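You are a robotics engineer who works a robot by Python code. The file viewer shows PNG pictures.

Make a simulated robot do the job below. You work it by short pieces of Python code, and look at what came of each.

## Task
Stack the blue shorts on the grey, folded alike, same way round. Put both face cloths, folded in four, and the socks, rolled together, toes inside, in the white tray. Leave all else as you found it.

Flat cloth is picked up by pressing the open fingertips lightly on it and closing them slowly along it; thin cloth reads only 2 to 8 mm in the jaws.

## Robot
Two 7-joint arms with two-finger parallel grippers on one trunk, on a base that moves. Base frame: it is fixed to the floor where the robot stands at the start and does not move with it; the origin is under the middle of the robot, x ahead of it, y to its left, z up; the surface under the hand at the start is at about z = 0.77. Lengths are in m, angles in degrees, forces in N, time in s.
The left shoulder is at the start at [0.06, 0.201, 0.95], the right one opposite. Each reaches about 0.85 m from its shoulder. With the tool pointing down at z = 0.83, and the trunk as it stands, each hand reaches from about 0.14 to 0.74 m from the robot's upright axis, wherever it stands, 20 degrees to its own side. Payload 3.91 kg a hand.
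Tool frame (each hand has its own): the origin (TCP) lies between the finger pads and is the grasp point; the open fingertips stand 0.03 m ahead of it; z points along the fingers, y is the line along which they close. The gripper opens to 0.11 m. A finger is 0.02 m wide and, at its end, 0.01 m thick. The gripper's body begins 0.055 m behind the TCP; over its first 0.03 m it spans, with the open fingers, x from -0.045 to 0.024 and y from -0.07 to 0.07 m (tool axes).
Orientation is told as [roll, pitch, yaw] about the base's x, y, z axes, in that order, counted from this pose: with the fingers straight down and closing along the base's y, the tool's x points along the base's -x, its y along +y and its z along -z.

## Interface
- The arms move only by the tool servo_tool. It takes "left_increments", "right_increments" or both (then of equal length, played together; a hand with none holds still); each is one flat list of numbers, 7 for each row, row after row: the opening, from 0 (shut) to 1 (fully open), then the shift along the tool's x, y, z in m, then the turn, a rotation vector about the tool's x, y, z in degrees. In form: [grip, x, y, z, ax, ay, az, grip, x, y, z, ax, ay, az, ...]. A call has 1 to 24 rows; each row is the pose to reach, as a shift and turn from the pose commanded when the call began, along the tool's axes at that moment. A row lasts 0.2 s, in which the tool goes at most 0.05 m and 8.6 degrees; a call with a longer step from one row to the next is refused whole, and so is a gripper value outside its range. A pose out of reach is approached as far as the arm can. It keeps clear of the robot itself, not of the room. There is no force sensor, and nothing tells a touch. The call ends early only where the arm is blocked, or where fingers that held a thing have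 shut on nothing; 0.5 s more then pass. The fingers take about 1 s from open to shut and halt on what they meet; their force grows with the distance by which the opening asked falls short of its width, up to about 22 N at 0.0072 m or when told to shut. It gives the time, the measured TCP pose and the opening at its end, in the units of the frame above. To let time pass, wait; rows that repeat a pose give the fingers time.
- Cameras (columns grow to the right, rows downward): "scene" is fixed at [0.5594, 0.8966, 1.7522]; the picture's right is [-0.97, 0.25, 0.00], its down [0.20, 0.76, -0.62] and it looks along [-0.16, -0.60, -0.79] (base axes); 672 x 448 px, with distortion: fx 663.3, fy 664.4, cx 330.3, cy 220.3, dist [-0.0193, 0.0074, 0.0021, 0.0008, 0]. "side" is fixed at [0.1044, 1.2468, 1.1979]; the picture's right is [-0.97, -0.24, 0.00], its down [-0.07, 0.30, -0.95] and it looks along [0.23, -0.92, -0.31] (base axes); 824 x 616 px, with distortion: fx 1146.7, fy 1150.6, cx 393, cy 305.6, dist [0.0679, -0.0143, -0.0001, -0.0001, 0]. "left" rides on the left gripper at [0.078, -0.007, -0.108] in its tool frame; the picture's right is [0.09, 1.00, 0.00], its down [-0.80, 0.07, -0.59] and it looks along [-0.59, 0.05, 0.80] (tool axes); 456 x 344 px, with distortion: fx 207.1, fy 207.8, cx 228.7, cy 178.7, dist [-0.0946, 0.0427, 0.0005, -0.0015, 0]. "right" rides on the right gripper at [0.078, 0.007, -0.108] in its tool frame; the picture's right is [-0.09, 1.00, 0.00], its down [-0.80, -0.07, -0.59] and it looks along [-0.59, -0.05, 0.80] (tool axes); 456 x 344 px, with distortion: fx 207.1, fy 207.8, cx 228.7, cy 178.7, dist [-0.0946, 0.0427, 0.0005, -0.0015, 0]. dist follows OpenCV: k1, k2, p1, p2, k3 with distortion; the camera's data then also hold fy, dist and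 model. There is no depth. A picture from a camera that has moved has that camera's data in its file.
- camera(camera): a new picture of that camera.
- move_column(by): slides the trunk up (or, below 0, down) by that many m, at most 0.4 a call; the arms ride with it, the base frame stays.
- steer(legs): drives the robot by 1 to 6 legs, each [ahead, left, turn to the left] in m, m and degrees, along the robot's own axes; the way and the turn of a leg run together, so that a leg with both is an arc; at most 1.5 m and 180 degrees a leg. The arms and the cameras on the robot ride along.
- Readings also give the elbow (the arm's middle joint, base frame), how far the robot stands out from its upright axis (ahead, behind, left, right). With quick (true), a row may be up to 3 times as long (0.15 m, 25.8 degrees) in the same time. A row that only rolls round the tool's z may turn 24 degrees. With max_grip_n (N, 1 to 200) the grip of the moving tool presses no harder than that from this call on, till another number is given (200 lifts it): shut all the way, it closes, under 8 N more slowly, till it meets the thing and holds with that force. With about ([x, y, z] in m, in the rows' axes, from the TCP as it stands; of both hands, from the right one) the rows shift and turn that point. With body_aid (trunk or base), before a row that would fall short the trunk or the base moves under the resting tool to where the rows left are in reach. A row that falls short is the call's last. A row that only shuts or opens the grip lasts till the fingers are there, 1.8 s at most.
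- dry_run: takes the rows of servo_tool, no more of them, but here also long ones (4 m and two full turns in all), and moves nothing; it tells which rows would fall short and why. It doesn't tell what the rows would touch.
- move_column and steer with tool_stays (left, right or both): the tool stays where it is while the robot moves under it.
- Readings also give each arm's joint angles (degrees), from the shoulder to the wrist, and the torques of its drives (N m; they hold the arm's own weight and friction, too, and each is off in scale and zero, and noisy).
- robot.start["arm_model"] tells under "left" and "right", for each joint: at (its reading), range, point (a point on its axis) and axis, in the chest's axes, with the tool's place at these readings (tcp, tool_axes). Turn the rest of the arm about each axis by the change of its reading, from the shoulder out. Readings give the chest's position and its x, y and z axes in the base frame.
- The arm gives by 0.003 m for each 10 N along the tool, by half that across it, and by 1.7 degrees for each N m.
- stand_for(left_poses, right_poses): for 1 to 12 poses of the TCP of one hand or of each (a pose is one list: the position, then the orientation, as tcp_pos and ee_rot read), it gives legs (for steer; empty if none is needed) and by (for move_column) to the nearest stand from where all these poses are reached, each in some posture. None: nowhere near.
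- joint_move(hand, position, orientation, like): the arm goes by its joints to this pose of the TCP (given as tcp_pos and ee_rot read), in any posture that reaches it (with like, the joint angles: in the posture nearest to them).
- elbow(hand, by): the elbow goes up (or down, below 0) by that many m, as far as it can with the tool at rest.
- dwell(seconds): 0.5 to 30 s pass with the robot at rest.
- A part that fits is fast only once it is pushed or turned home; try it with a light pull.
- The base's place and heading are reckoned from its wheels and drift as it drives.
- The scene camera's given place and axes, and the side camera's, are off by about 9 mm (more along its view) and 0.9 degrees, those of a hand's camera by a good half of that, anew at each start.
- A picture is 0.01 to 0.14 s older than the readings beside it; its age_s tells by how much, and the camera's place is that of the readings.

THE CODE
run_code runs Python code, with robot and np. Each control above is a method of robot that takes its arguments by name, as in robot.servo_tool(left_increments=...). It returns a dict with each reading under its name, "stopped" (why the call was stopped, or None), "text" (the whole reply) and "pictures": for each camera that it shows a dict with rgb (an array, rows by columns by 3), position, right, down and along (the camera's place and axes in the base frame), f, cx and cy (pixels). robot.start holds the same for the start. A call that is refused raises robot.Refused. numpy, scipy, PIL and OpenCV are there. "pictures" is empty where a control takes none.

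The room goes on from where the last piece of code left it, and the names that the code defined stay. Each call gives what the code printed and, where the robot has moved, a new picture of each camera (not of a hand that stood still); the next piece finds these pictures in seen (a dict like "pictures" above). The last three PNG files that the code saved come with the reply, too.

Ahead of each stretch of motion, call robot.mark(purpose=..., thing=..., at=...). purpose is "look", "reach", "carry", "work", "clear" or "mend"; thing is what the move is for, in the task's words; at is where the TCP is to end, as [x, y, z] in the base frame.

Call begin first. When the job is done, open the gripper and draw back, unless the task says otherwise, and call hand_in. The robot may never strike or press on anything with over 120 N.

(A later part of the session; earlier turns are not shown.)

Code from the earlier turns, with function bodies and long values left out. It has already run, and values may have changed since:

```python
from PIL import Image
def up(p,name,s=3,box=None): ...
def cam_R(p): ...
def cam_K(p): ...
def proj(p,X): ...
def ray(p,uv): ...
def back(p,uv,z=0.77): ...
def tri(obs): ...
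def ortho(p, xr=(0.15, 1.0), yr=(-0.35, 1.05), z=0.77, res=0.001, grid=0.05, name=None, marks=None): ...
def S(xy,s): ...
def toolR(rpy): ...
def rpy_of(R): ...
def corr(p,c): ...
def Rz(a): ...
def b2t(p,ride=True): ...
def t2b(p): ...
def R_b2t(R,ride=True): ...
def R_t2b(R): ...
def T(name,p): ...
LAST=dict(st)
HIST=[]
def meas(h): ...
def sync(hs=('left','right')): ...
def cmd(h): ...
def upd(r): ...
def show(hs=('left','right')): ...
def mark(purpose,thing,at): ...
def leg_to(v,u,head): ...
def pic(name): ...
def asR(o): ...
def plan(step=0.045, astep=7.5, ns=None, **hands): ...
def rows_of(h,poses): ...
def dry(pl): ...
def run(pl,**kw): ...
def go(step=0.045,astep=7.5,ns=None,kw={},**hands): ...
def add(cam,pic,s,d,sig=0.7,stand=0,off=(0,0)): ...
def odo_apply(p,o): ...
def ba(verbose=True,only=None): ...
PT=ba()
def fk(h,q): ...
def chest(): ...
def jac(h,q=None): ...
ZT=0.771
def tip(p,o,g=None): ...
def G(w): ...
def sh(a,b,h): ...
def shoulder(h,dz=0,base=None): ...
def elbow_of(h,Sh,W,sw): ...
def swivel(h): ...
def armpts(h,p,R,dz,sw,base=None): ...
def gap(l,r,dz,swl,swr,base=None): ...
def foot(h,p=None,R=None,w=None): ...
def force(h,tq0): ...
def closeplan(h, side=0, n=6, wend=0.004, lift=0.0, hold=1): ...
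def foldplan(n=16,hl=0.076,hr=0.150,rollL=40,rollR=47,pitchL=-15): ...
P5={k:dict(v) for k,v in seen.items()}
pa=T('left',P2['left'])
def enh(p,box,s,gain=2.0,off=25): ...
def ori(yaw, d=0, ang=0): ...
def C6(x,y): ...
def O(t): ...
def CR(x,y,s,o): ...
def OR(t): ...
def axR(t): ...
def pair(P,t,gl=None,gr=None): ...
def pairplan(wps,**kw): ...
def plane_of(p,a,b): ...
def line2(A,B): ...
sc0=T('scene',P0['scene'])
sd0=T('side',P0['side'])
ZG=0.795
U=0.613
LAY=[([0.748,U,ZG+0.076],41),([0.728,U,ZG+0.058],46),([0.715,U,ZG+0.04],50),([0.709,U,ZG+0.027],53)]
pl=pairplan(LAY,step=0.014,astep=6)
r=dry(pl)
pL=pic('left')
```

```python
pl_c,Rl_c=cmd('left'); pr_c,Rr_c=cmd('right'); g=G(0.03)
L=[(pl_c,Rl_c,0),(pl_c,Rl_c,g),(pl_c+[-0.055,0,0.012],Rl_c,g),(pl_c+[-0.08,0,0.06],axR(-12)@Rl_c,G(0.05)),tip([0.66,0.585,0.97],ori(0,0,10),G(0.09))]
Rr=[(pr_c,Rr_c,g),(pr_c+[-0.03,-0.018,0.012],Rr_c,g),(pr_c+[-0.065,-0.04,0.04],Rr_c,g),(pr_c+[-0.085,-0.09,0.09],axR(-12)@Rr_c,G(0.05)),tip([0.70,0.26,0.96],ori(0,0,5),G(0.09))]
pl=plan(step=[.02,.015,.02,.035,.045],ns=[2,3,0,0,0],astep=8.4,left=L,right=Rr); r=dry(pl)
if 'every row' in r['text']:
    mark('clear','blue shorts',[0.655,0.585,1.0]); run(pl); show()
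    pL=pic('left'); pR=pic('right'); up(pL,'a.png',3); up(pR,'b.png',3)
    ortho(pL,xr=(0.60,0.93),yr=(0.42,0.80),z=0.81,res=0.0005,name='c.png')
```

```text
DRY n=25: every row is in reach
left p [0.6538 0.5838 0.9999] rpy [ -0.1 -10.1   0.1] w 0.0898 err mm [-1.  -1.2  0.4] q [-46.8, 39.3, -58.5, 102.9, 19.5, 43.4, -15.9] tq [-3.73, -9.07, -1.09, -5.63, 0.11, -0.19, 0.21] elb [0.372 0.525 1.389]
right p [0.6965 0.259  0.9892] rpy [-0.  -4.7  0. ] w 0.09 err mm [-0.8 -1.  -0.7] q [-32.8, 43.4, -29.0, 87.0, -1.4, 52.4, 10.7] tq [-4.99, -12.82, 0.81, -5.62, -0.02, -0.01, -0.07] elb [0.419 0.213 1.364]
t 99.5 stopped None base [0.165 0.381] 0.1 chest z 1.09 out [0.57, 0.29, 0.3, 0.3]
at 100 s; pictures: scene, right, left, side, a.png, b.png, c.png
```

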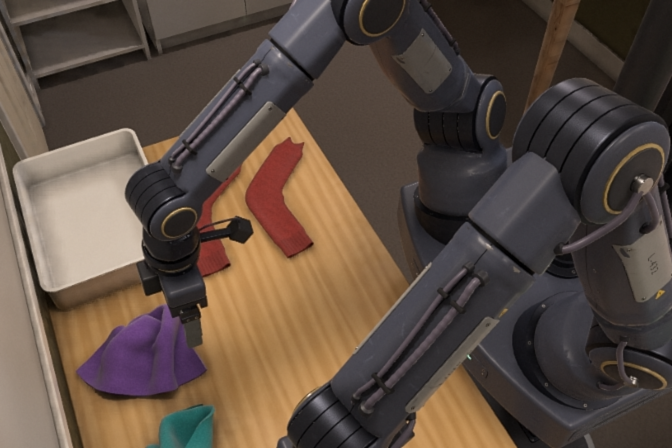

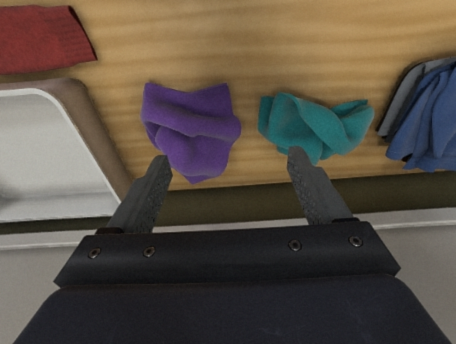

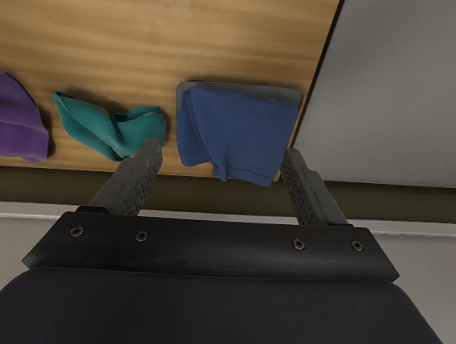

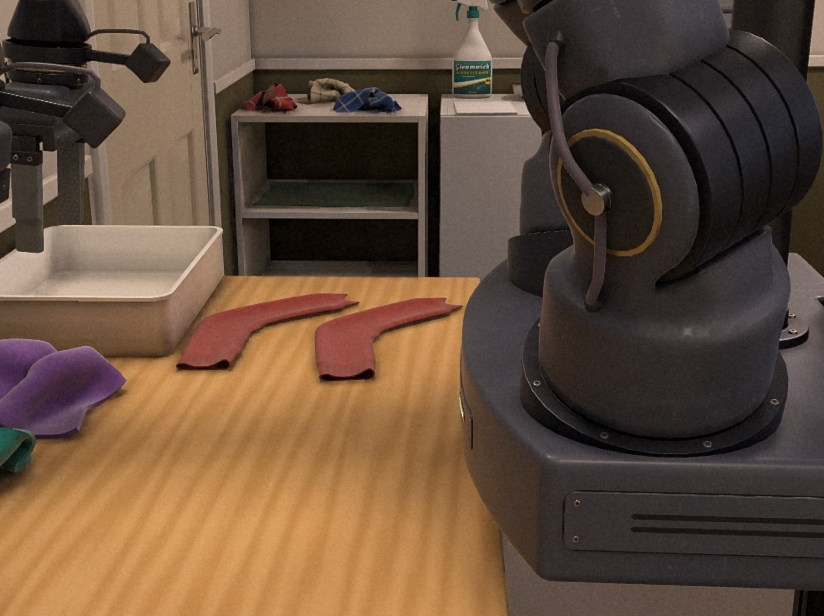

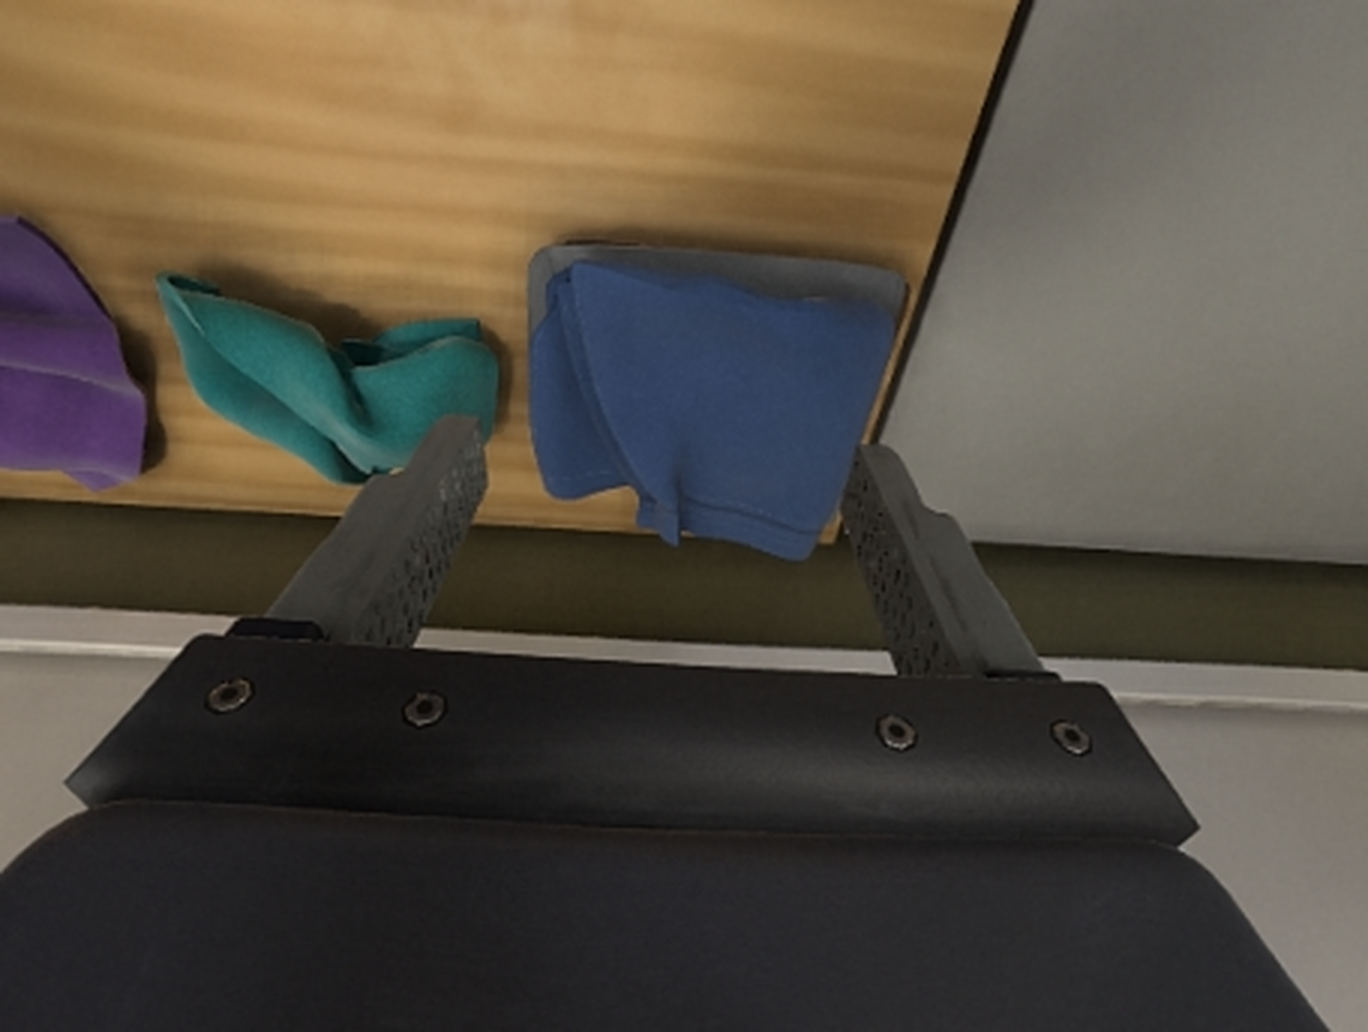

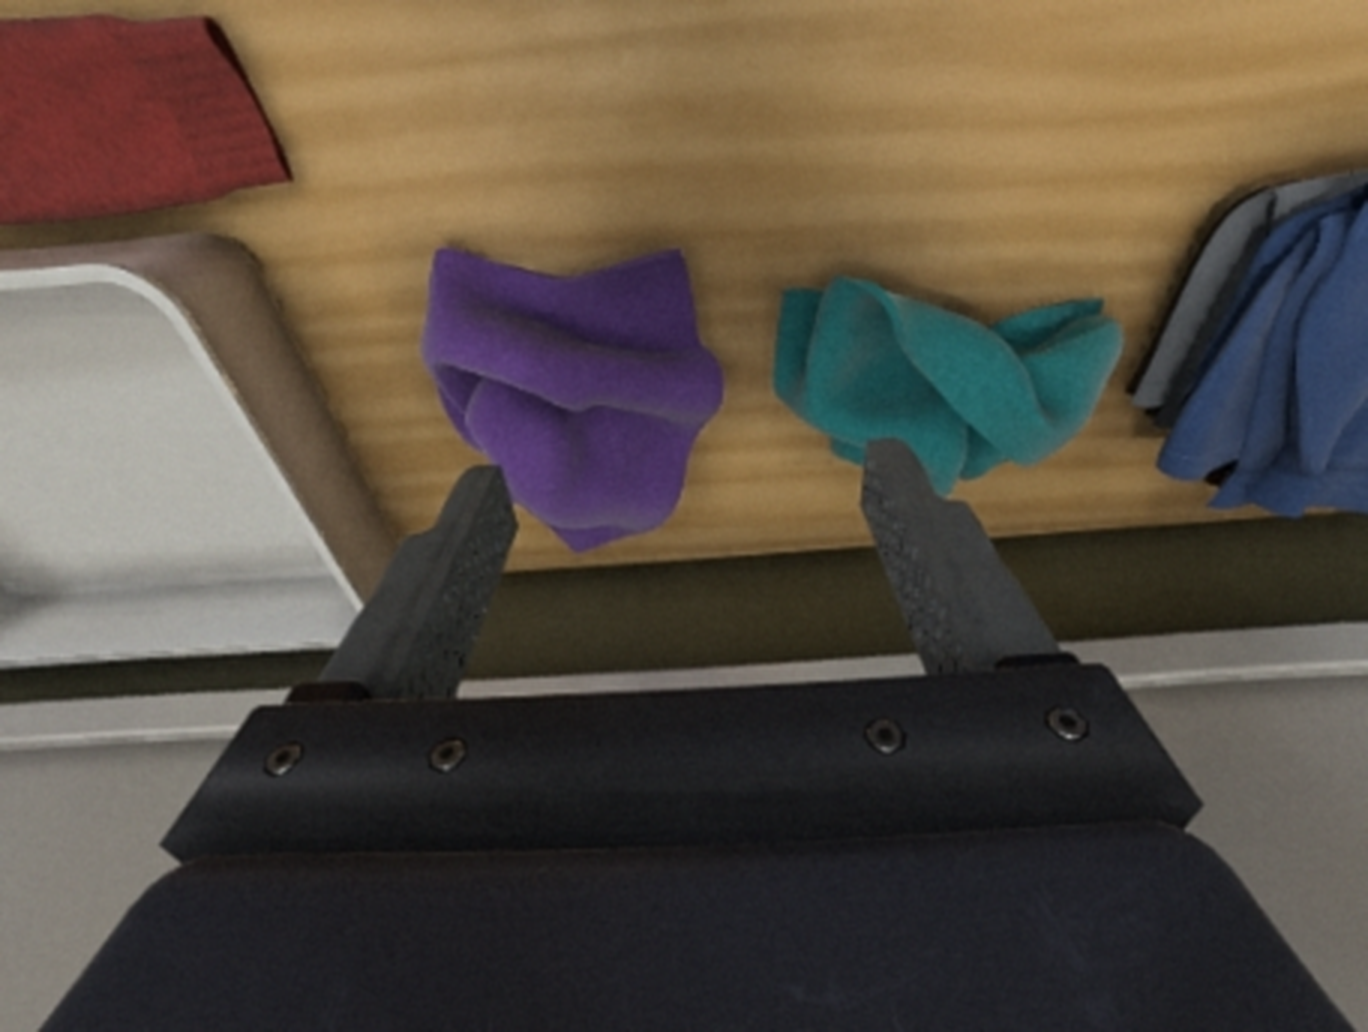

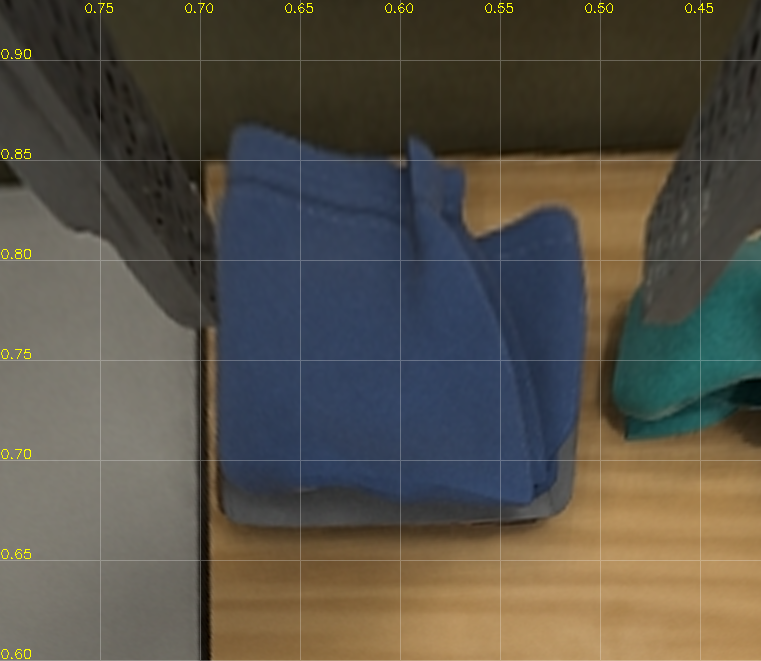

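```python
P6={k:dict(v) for k,v in seen.items()}; pR6=pR; pL6=pL
def hp(name,t,i=0): 
    h=[h for h in HIST if h[0]==name and abs(h[2]['clock']-t)<0.15][i]; return T(name,h[1])
def crop(p,box,size=600,gain=1.6,gam=0.8):
    g=p['rgb'][box[1]:box[3],box[0]:box[2]].astype(float)/255; g=(np.clip(g*gain,0,1)**gam*255).astype(np.uint8)
    s=size/max(g.shape[:2]); return Image.fromarray(g).resize((int(g.shape[1]*s),int(g.shape[0]*s)),Image.LANCZOS)
def sheet(ims,name,cols=3,size=520):
    rows=(len(ims)+cols-1)//cols; c=Image.new('RGB',(cols*size,rows*size))
    for i,m in enumerate(ims): c.paste(m,((i%cols)*size,(i//cols)*size))
    c.save(name)
sheet([crop(pR6,(130,70,250,190),520),crop(sc0,(70,285,215,430),520),crop(sd0,(0,310,140,450),520),crop(hp('left',31.8),(300,130,410,240),520),crop(hp('left',44.9),(255,150,365,260),520),crop(hp('left',17.5),(0,170,130,300),520)],'a.png')
sheet([crop(pR6,(250,70,380,200),520),crop(pL6,(45,70,175,200),520),crop(pa,(0,10,160,170),520),crop(hp('left',44.9),(285,22,425,162),520),crop(hp('right',73.4,1),(0,0,150,150),520),crop(hp('right',58.9),(0,0,130,130),520)],'b.png')
```

```text
Traceback (most recent call last):
  File "code44", line 13, in <module>
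    sheet([crop(pR6,(250,70,380,200),520),crop(pL6,(45,70,175,200),520),crop(pa,(0,10,160,170),520),crop(hp('left',44.9),(285,22,425,162),520),crop(hp('right',73.4,1),(0,0,150,150),520),crop(hp('right',58.9),(0,0,130,130),520)],'b.png')
                                                                                                                                                    ~~^^^^^^^^^^^^^^^^
  File "code44", line 4, in hp
    h=[h for h in HIST if h[0]==name and abs(h[2]['clock']-t)<0.15][i]; return T(name,h[1])
      ~~~~~~~~~~~~~~~~~~~~~~~~~~~~~~~~~~~~~~~~~~~~~~~~~~~~~~~~~~~~~^^^
IndexError: list index out of range
at 100 s; pictures: a.png
```

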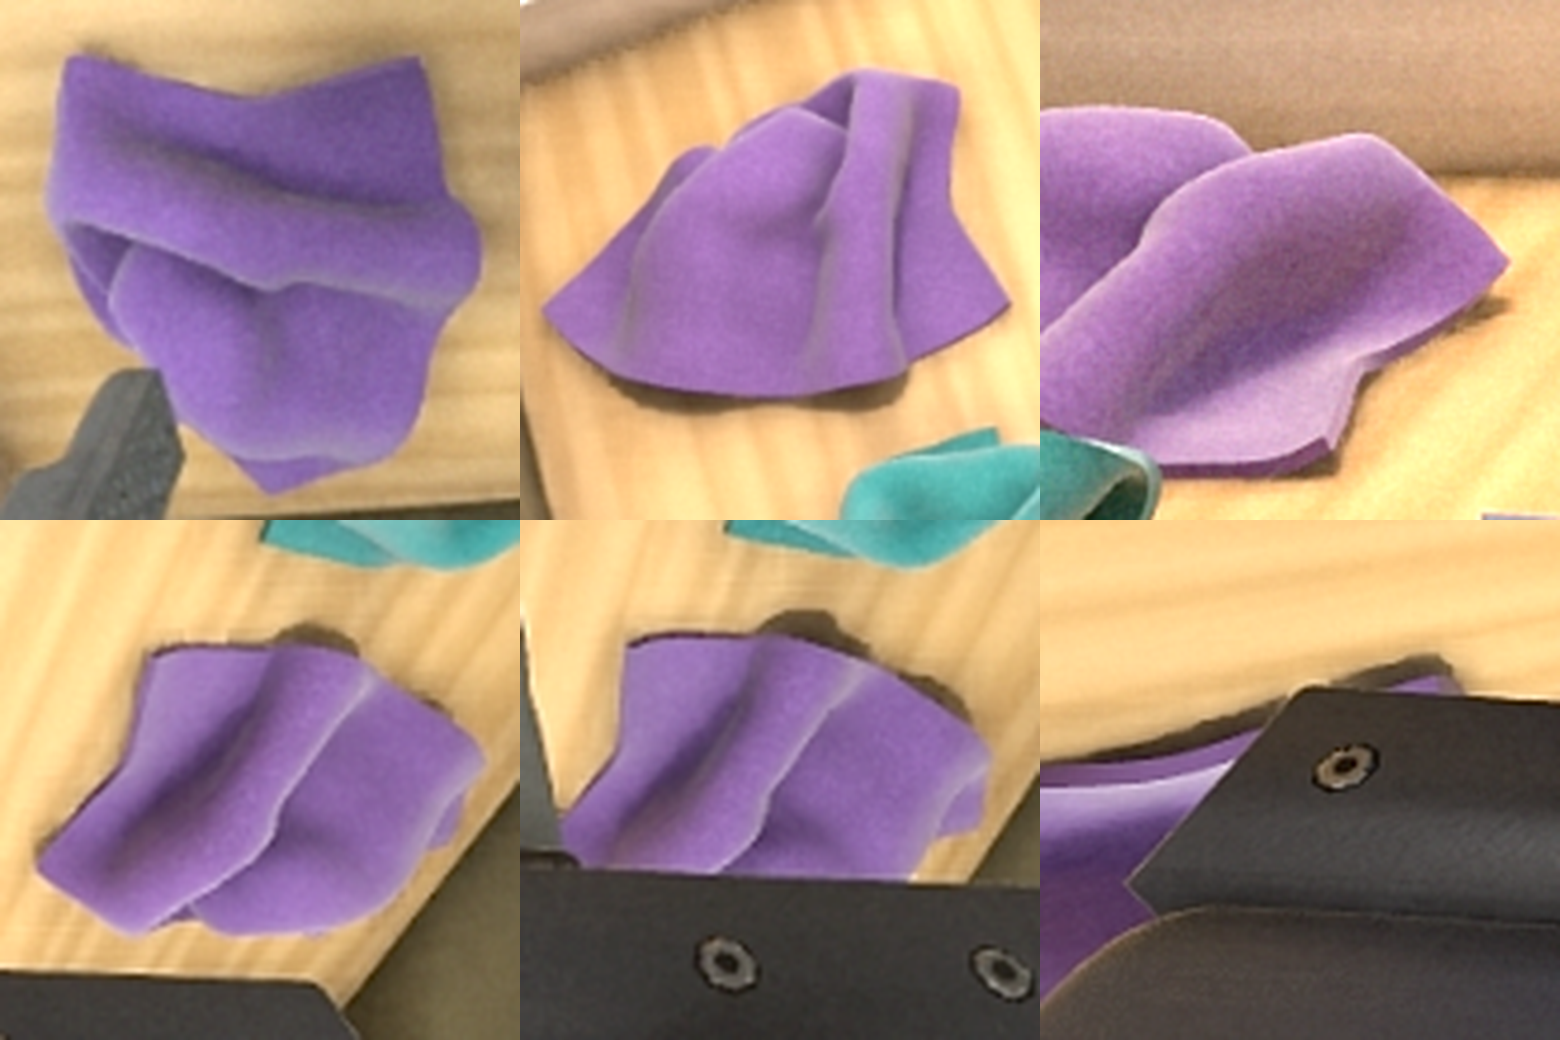

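```python
sheet([crop(pR6,(250,70,380,200),520),crop(pL6,(45,70,175,200),520),crop(pa,(0,10,160,170),520),crop(hp('left',44.9),(285,22,425,162),520),crop(hp('right',73.4,0),(0,0,150,150),520),crop(hp('right',58.9),(0,0,130,130),520)],'b.png')
sheet([crop(hp('left',9.2),(0,180,90,270),520),crop(hp('left',31.8),(326,0,456,150),520),crop(hp('left',79.1),(170,10,300,150),520),crop(hp('right',79.1),(150,0,290,110),520),crop(hp('left',54.5),(290,25,410,155),520),crop(T('left',P5['left']),(160,170,270,240),520)],'c.png')
print('purple NL',tri([(pR6,S((682,249),3)),(sc0,S((475,852),2.3))]))
print('purple NR',tri([(pR6,S((436,249),3)),(sc0,S((443,712),2.3))]))
print('purple FL',tri([(pR6,S((580,552),3)),(sc0,S((178,857),2.3))]))
```

```text
purple NL (array([0.69379692, 0.25715375, 0.77394417]), [0.0007506689179538938, 0.0007506689179539476])
purple NR (array([0.68035953, 0.14032104, 0.77767569]), [0.0009922200843744046, 0.0009922200843744066])
purple FL (array([0.88449064, 0.17096092, 0.77289982]), [0.0004502153808776208, 0.0004502153808777938])
at 100 s; pictures: b.png, c.png
```

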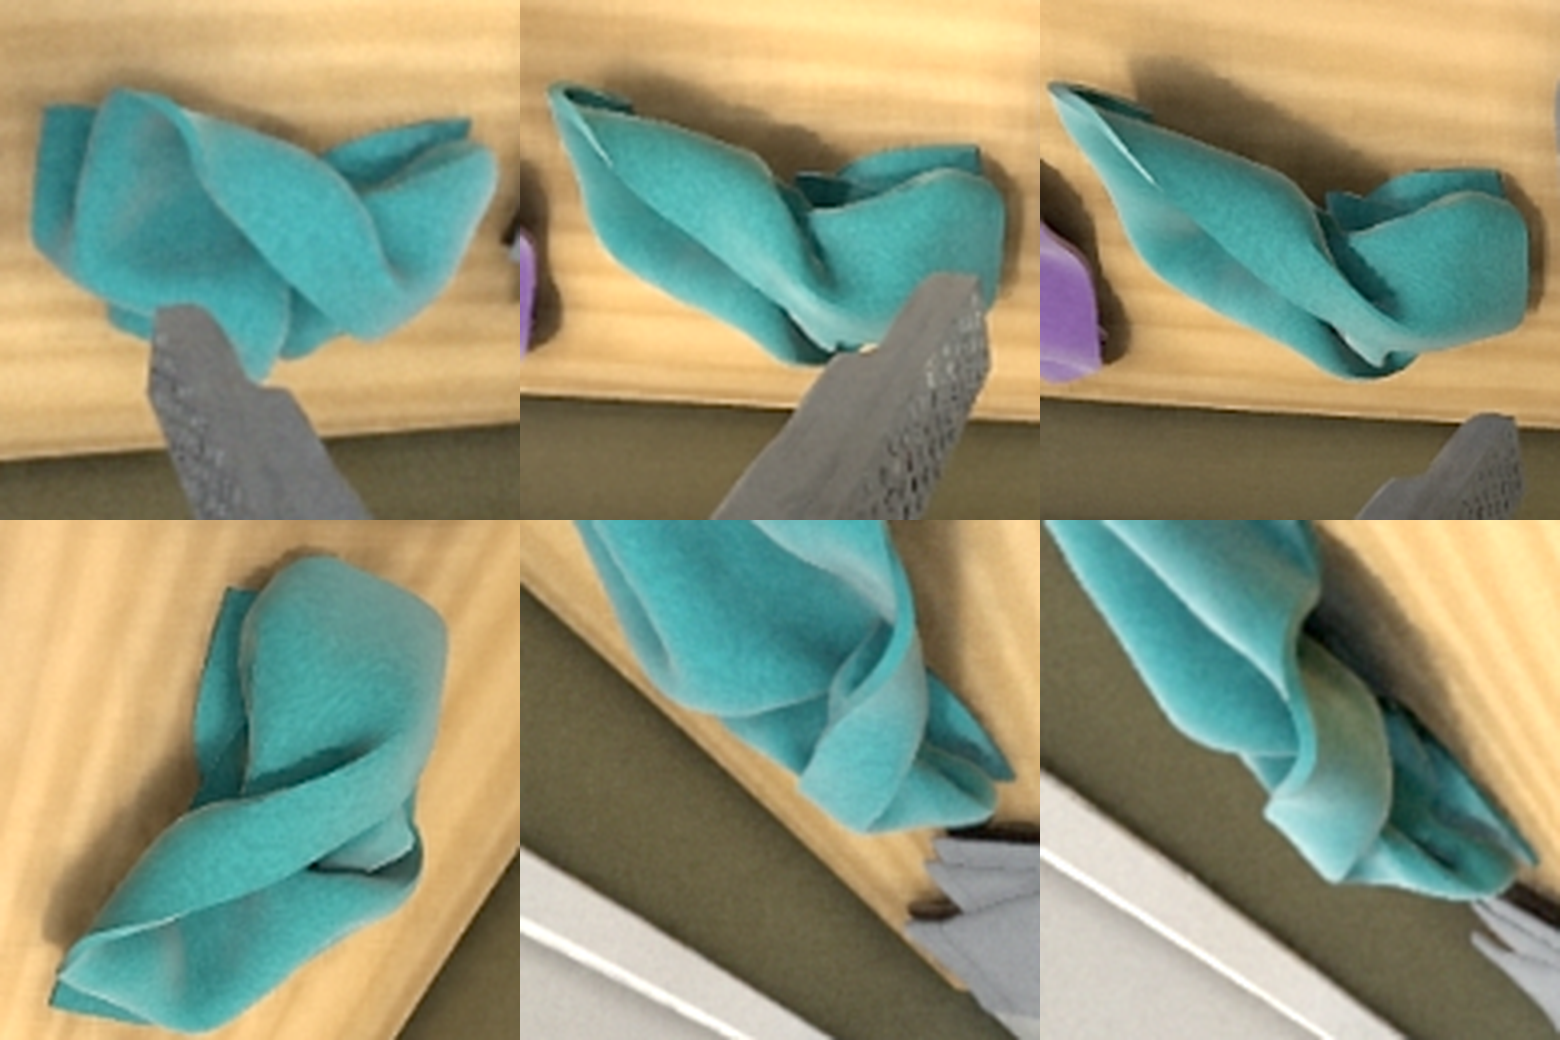

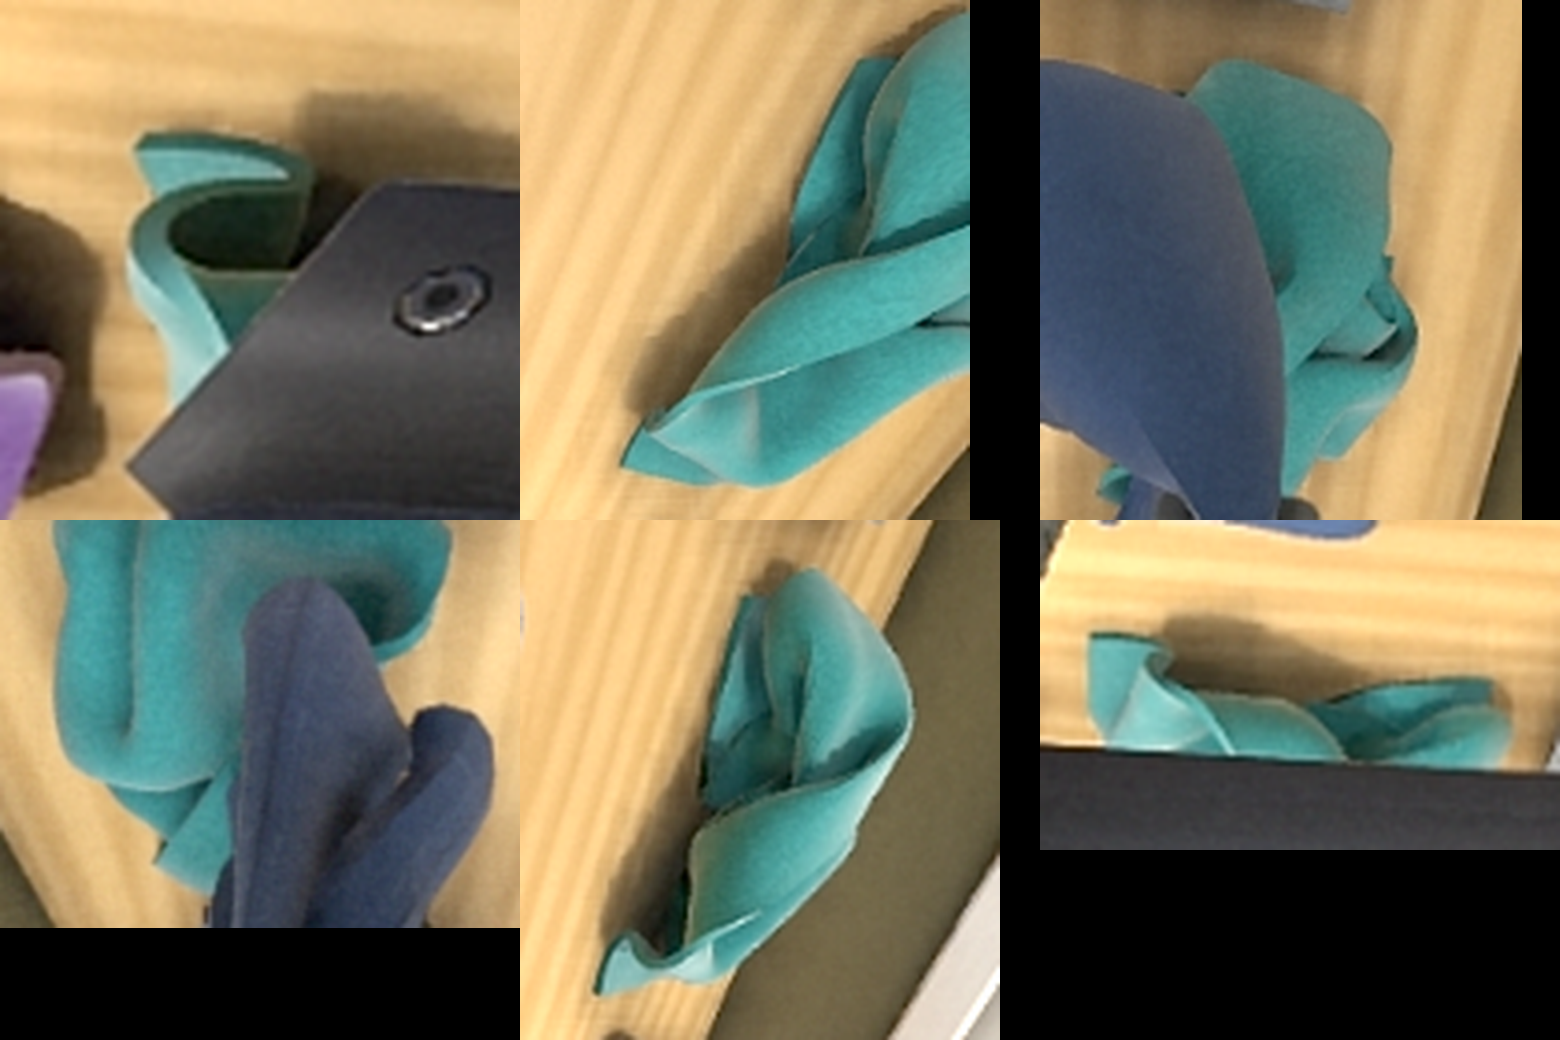

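```python
mark('reach','purple face cloth',[0.71,0.242,0.83])
r=upd(robot.steer(legs=[leg_to(0.14,0.25,0)])); print(r['stopped']); sync()
pS=pic('scene'); pD=pic('side'); pL=pic('left'); pR=pic('right'); P7=dict(scene=HIST[-4][1],side=HIST[-3][1],left=HIST[-2][1],right=HIST[-1][1]); L7=dict(LAST); show()
up(pR,'a.png',3); up(pL,'b.png',3)
print('NL',proj(pR,[0.6938,0.2572,0.774])*3+1,'FL',proj(pR,[0.8845,0.171,0.773])*3+1,'Bcf',proj(pR,PT['Bcf'])*3+1,'left NL',proj(pL,[0.6938,0.2572,0.774])*3+1, 'TB',proj(pL,PT['TB'])*3+1)
```

```text
None
left p [0.6278 0.4521 1.0005] rpy [ -0.1 -10.2  -0.3] w 0.0898 err mm [0. 0. 0.] q [-46.9, 39.3, -58.5, 102.9, 19.5, 43.4, -16.0] tq [-4.0, -8.91, -1.44, -5.76, 0.12, -0.12, 0.26] elb [0.346 0.395 1.39 ]
right p [0.6693 0.1278 0.9891] rpy [-0.  -4.9  0. ] w 0.09 err mm [0. 0. 0.] q [-32.8, 43.3, -29.0, 87.1, -1.5, 52.2, 10.6] tq [-4.76, -12.92, 0.9, -5.83, 0.1, 0.03, -0.08] elb [0.392 0.083 1.364]
t 101.2 stopped None base [0.136 0.254] -0.3 chest z 1.09 out [0.57, 0.29, 0.3, 0.3]
NL [[944.20925162 287.27224888]] FL [[772.87894511 568.42221225]] Bcf [[584.76943153 210.28360831]] left NL [[317.30581473 293.22526202]] TB [[987.56833223 575.10273698]]
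at 101 s; pictures: scene, right, left, side, a.png, b.png
```

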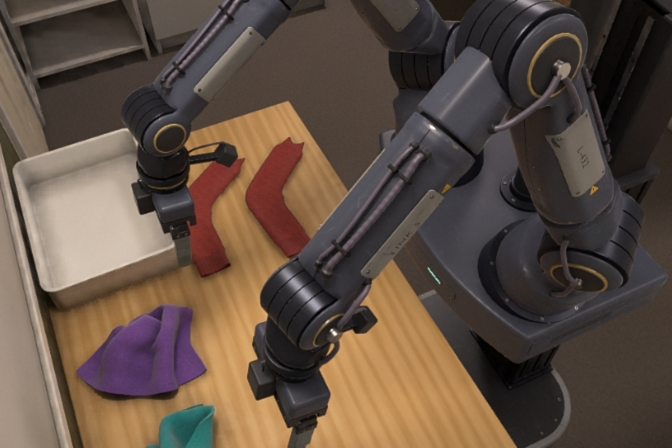

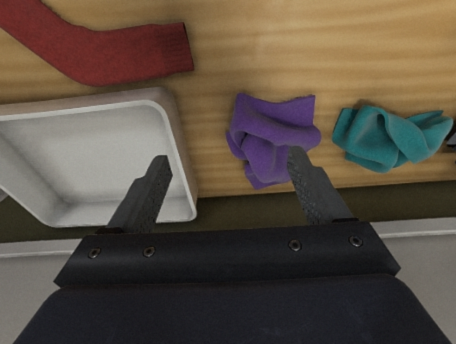

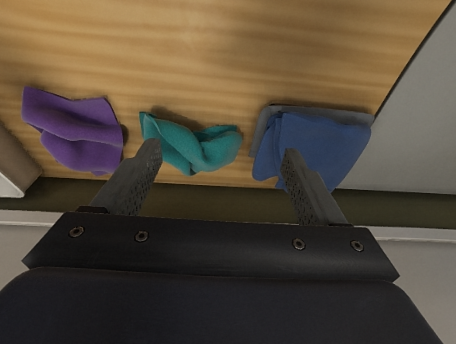

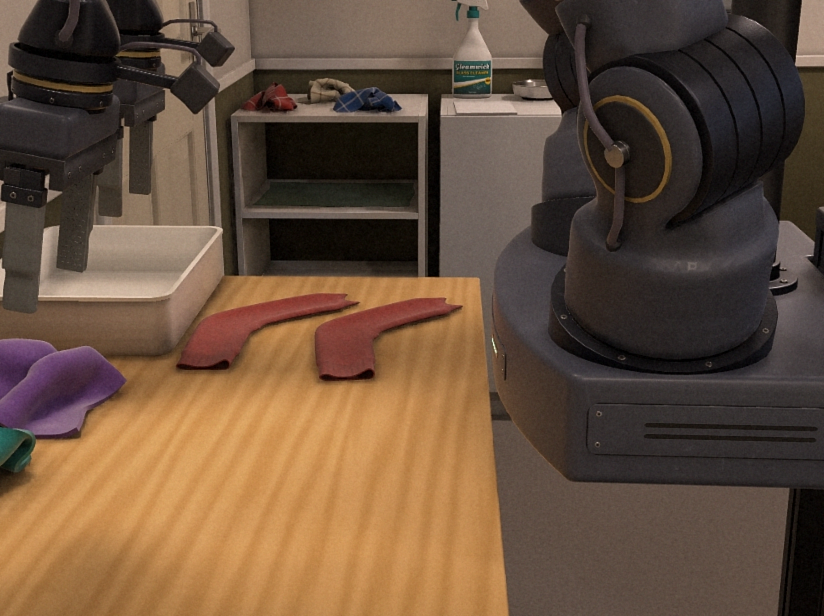

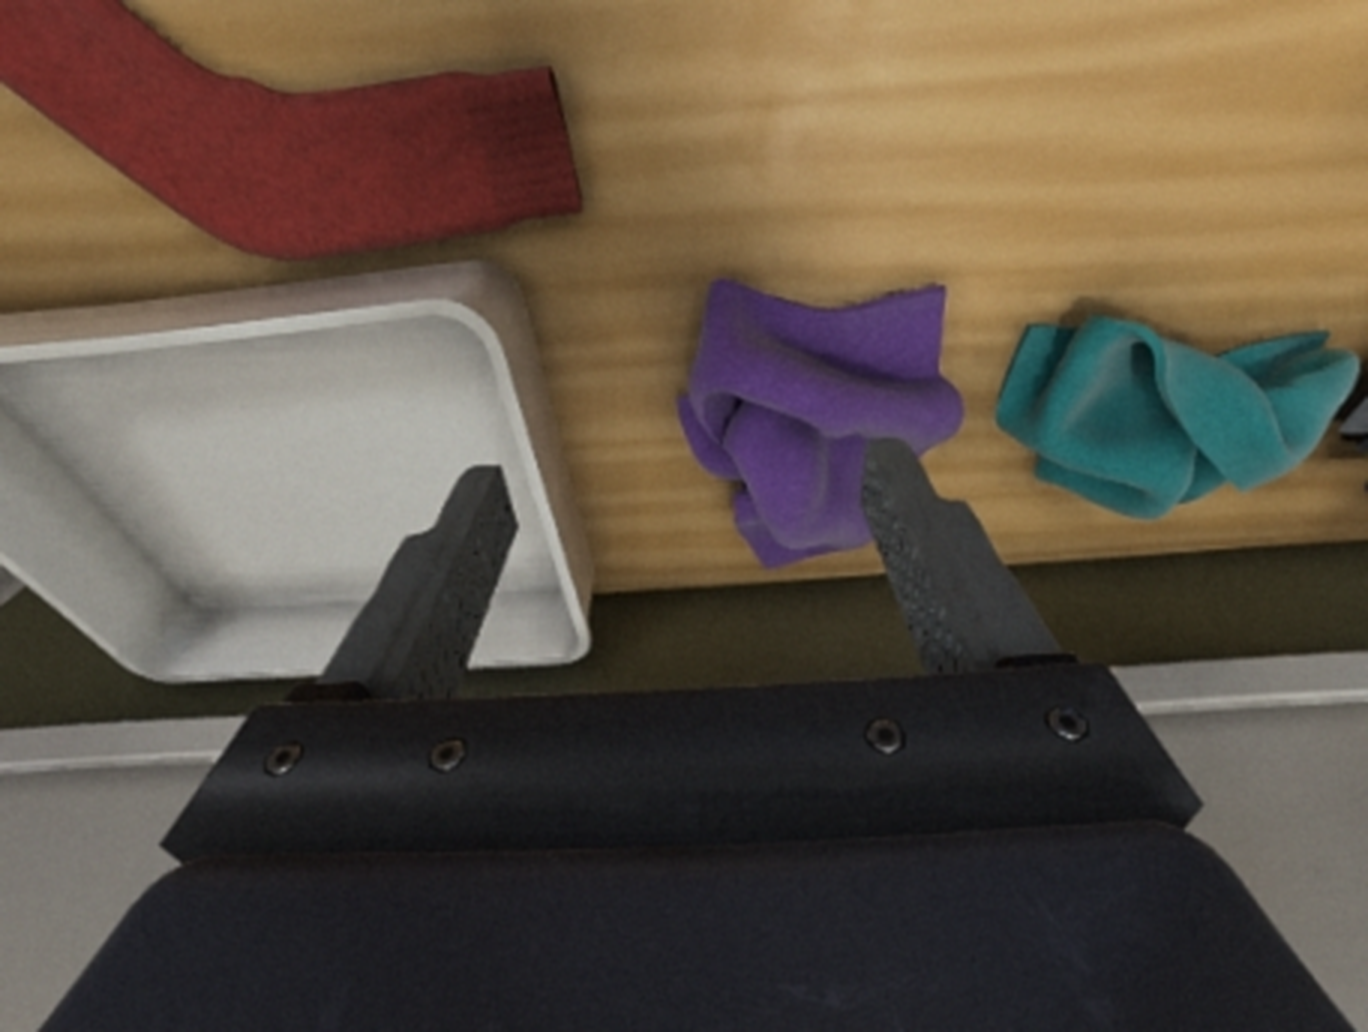

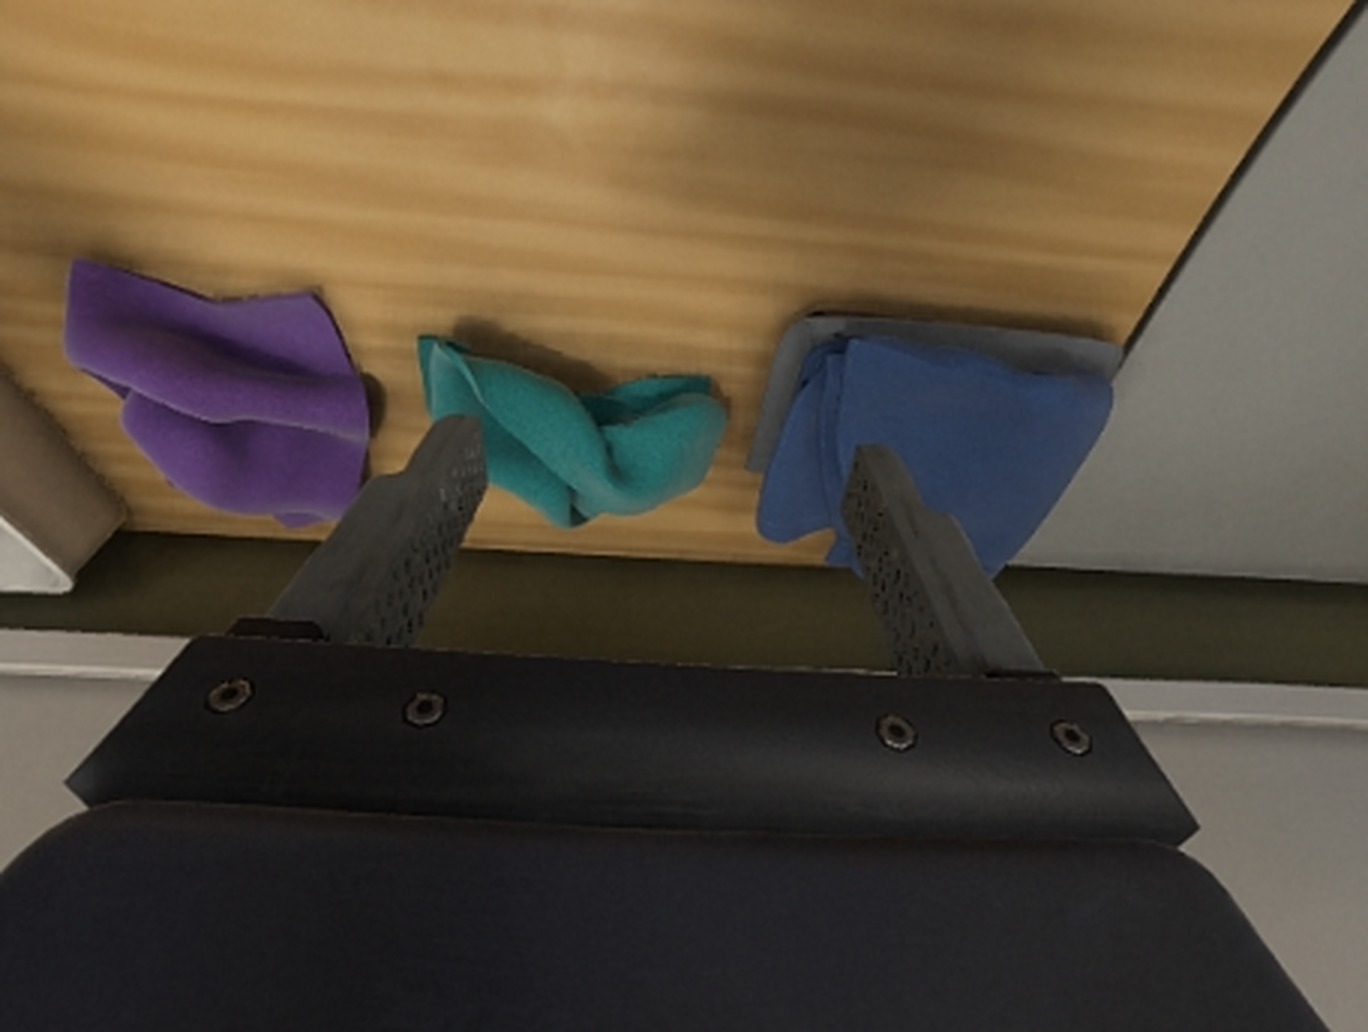

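```python
print(back(pR,[S((946,286),3),S((940,375),3),S((860,305),3)],0.776).round(4))
oA=ori(0)
pl=plan(step=[0.04,0.035],astep=8.4,left=[tip([0.68,0.31,0.90],ori(0,0,3),G(0.055)),tip([0.711,0.2425,ZT+0.025],oA,G(0.04))],right=[tip([0.66,0.05,0.965],ori(55),G(0.06)),tip([0.65,0.03,0.96],ori(90),G(0.04))]); r=dry(pl)
if 'every row' in r['text']:
    run(pl); show()
    pL=pic('left'); ortho(pL,xr=(0.65,0.82),yr=(0.14,0.36),z=ZT+0.005,res=0.0003,grid=0.02,marks=foot('left'),name='a.png')
```

```text
[[0.6924 0.2572 0.776 ]
 [0.7418 0.2624 0.776 ]
 [0.6996 0.2143 0.776 ]]
DRY n=12: every row is in reach
left p [0.7118 0.2432 0.8258] rpy [ 0.4  0.1 -0.1] w 0.0402 err mm [ 0.8  0.7 -0.2] q [-39.1, 80.7, -42.3, 62.9, 29.3, 54.6, 6.8] tq [-6.17, -18.1, -2.13, -5.09, 0.08, 0.05, 0.24] elb [0.457 0.272 1.213]
right p [0.6513 0.0305 0.9905] rpy [-0.2  0.  89.9] w 0.04 err mm [1.3 0.5 0.5] q [-8.2, 34.7, -7.9, 88.9, -18.5, 58.3, -78.6] tq [-4.62, -12.69, 2.21, -5.14, 0.02, 0.1, -0.04] elb [ 0.387 -0.02   1.36 ]
t 104.7 stopped None base [0.136 0.254] -0.3 chest z 1.0894 out [0.62, 0.29, 0.3, 0.33]
at 105 s; pictures: scene, right, left, side, a.png
```

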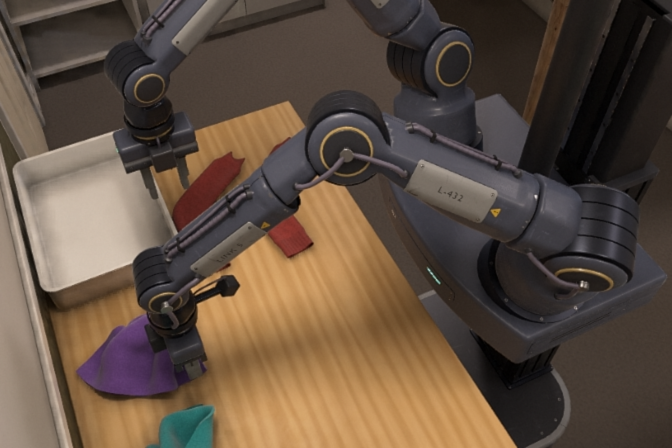

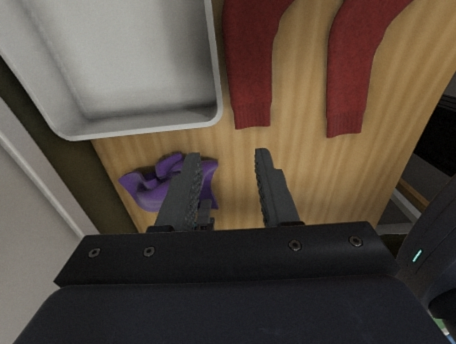

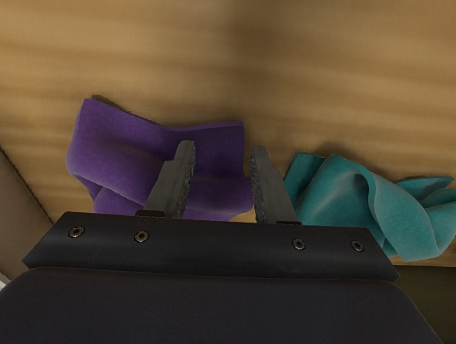

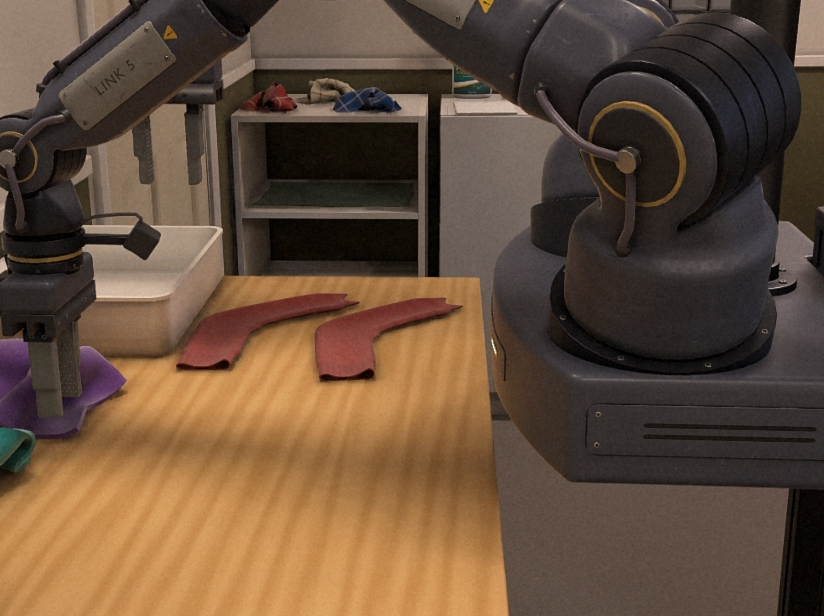

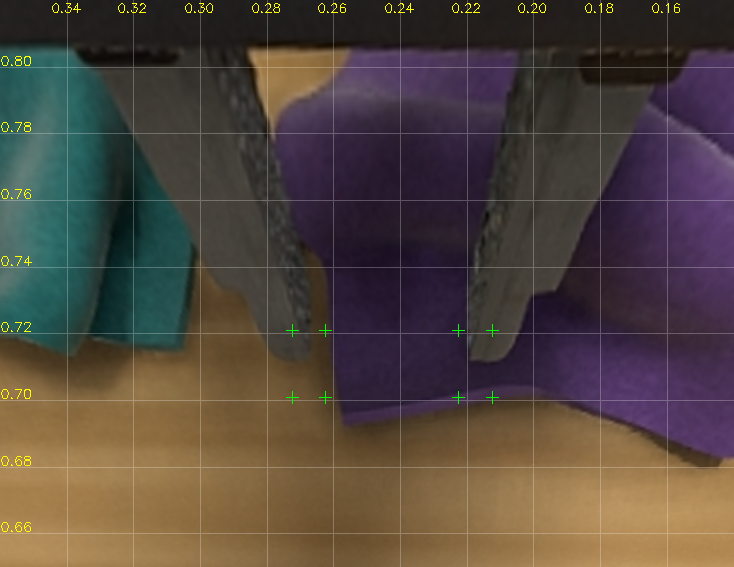

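```python
oA=ori(5)
go(step=[0.015,0.004],left=[tip([0.7125,0.2425,ZT+0.008],oA),tip([0.7125,0.2425,ZT+0.0012],oA)]); show(['left'])
e=(meas('left')[0]-cmd('left')[0])[2]
if 0.0004<e<0.004:
    run({'left':closeplan('left',-0.6,n=5,wend=0.008,hold=2)},max_grip_n=10); show(['left'])
pL=pic('left'); enh(pL,(120,70,340,230),5,1.8,0).save('a.png'); up(pic('side'),'b.png',6,(0,320,160,480))
```

```text
left p [0.7134 0.2439 0.8033] rpy [-0.3  0.1  5.1] w 0.0402 err mm [0.9 1.4 1.1] q [-37.7, 83.2, -42.1, 61.7, 31.0, 52.9, 11.0] tq [-4.53, -16.58, -1.79, -4.83, 0.07, -0.1, 0.2] elb [0.464 0.272 1.198]
t 106.0 stopped None base [0.136 0.254] -0.3 chest z 1.0895 out [0.62, 0.29, 0.3, 0.33]
left p [0.7139 0.2346 0.8035] rpy [ 0.  -0.3  5.2] w 0.0062 err mm [0.6 1.7 1.3] q [-38.4, 83.9, -42.2, 60.5, 30.8, 53.3, 12.6] tq [-5.99, -16.65, -0.82, -4.43, 0.36, 0.02, 0.16] elb [0.461 0.267 1.195]
t 108.5 stopped None base [0.136 0.254] -0.3 chest z 1.0894 out [0.62, 0.29, 0.3, 0.33]
at 108 s; pictures: scene, left, side, a.png, b.png
```

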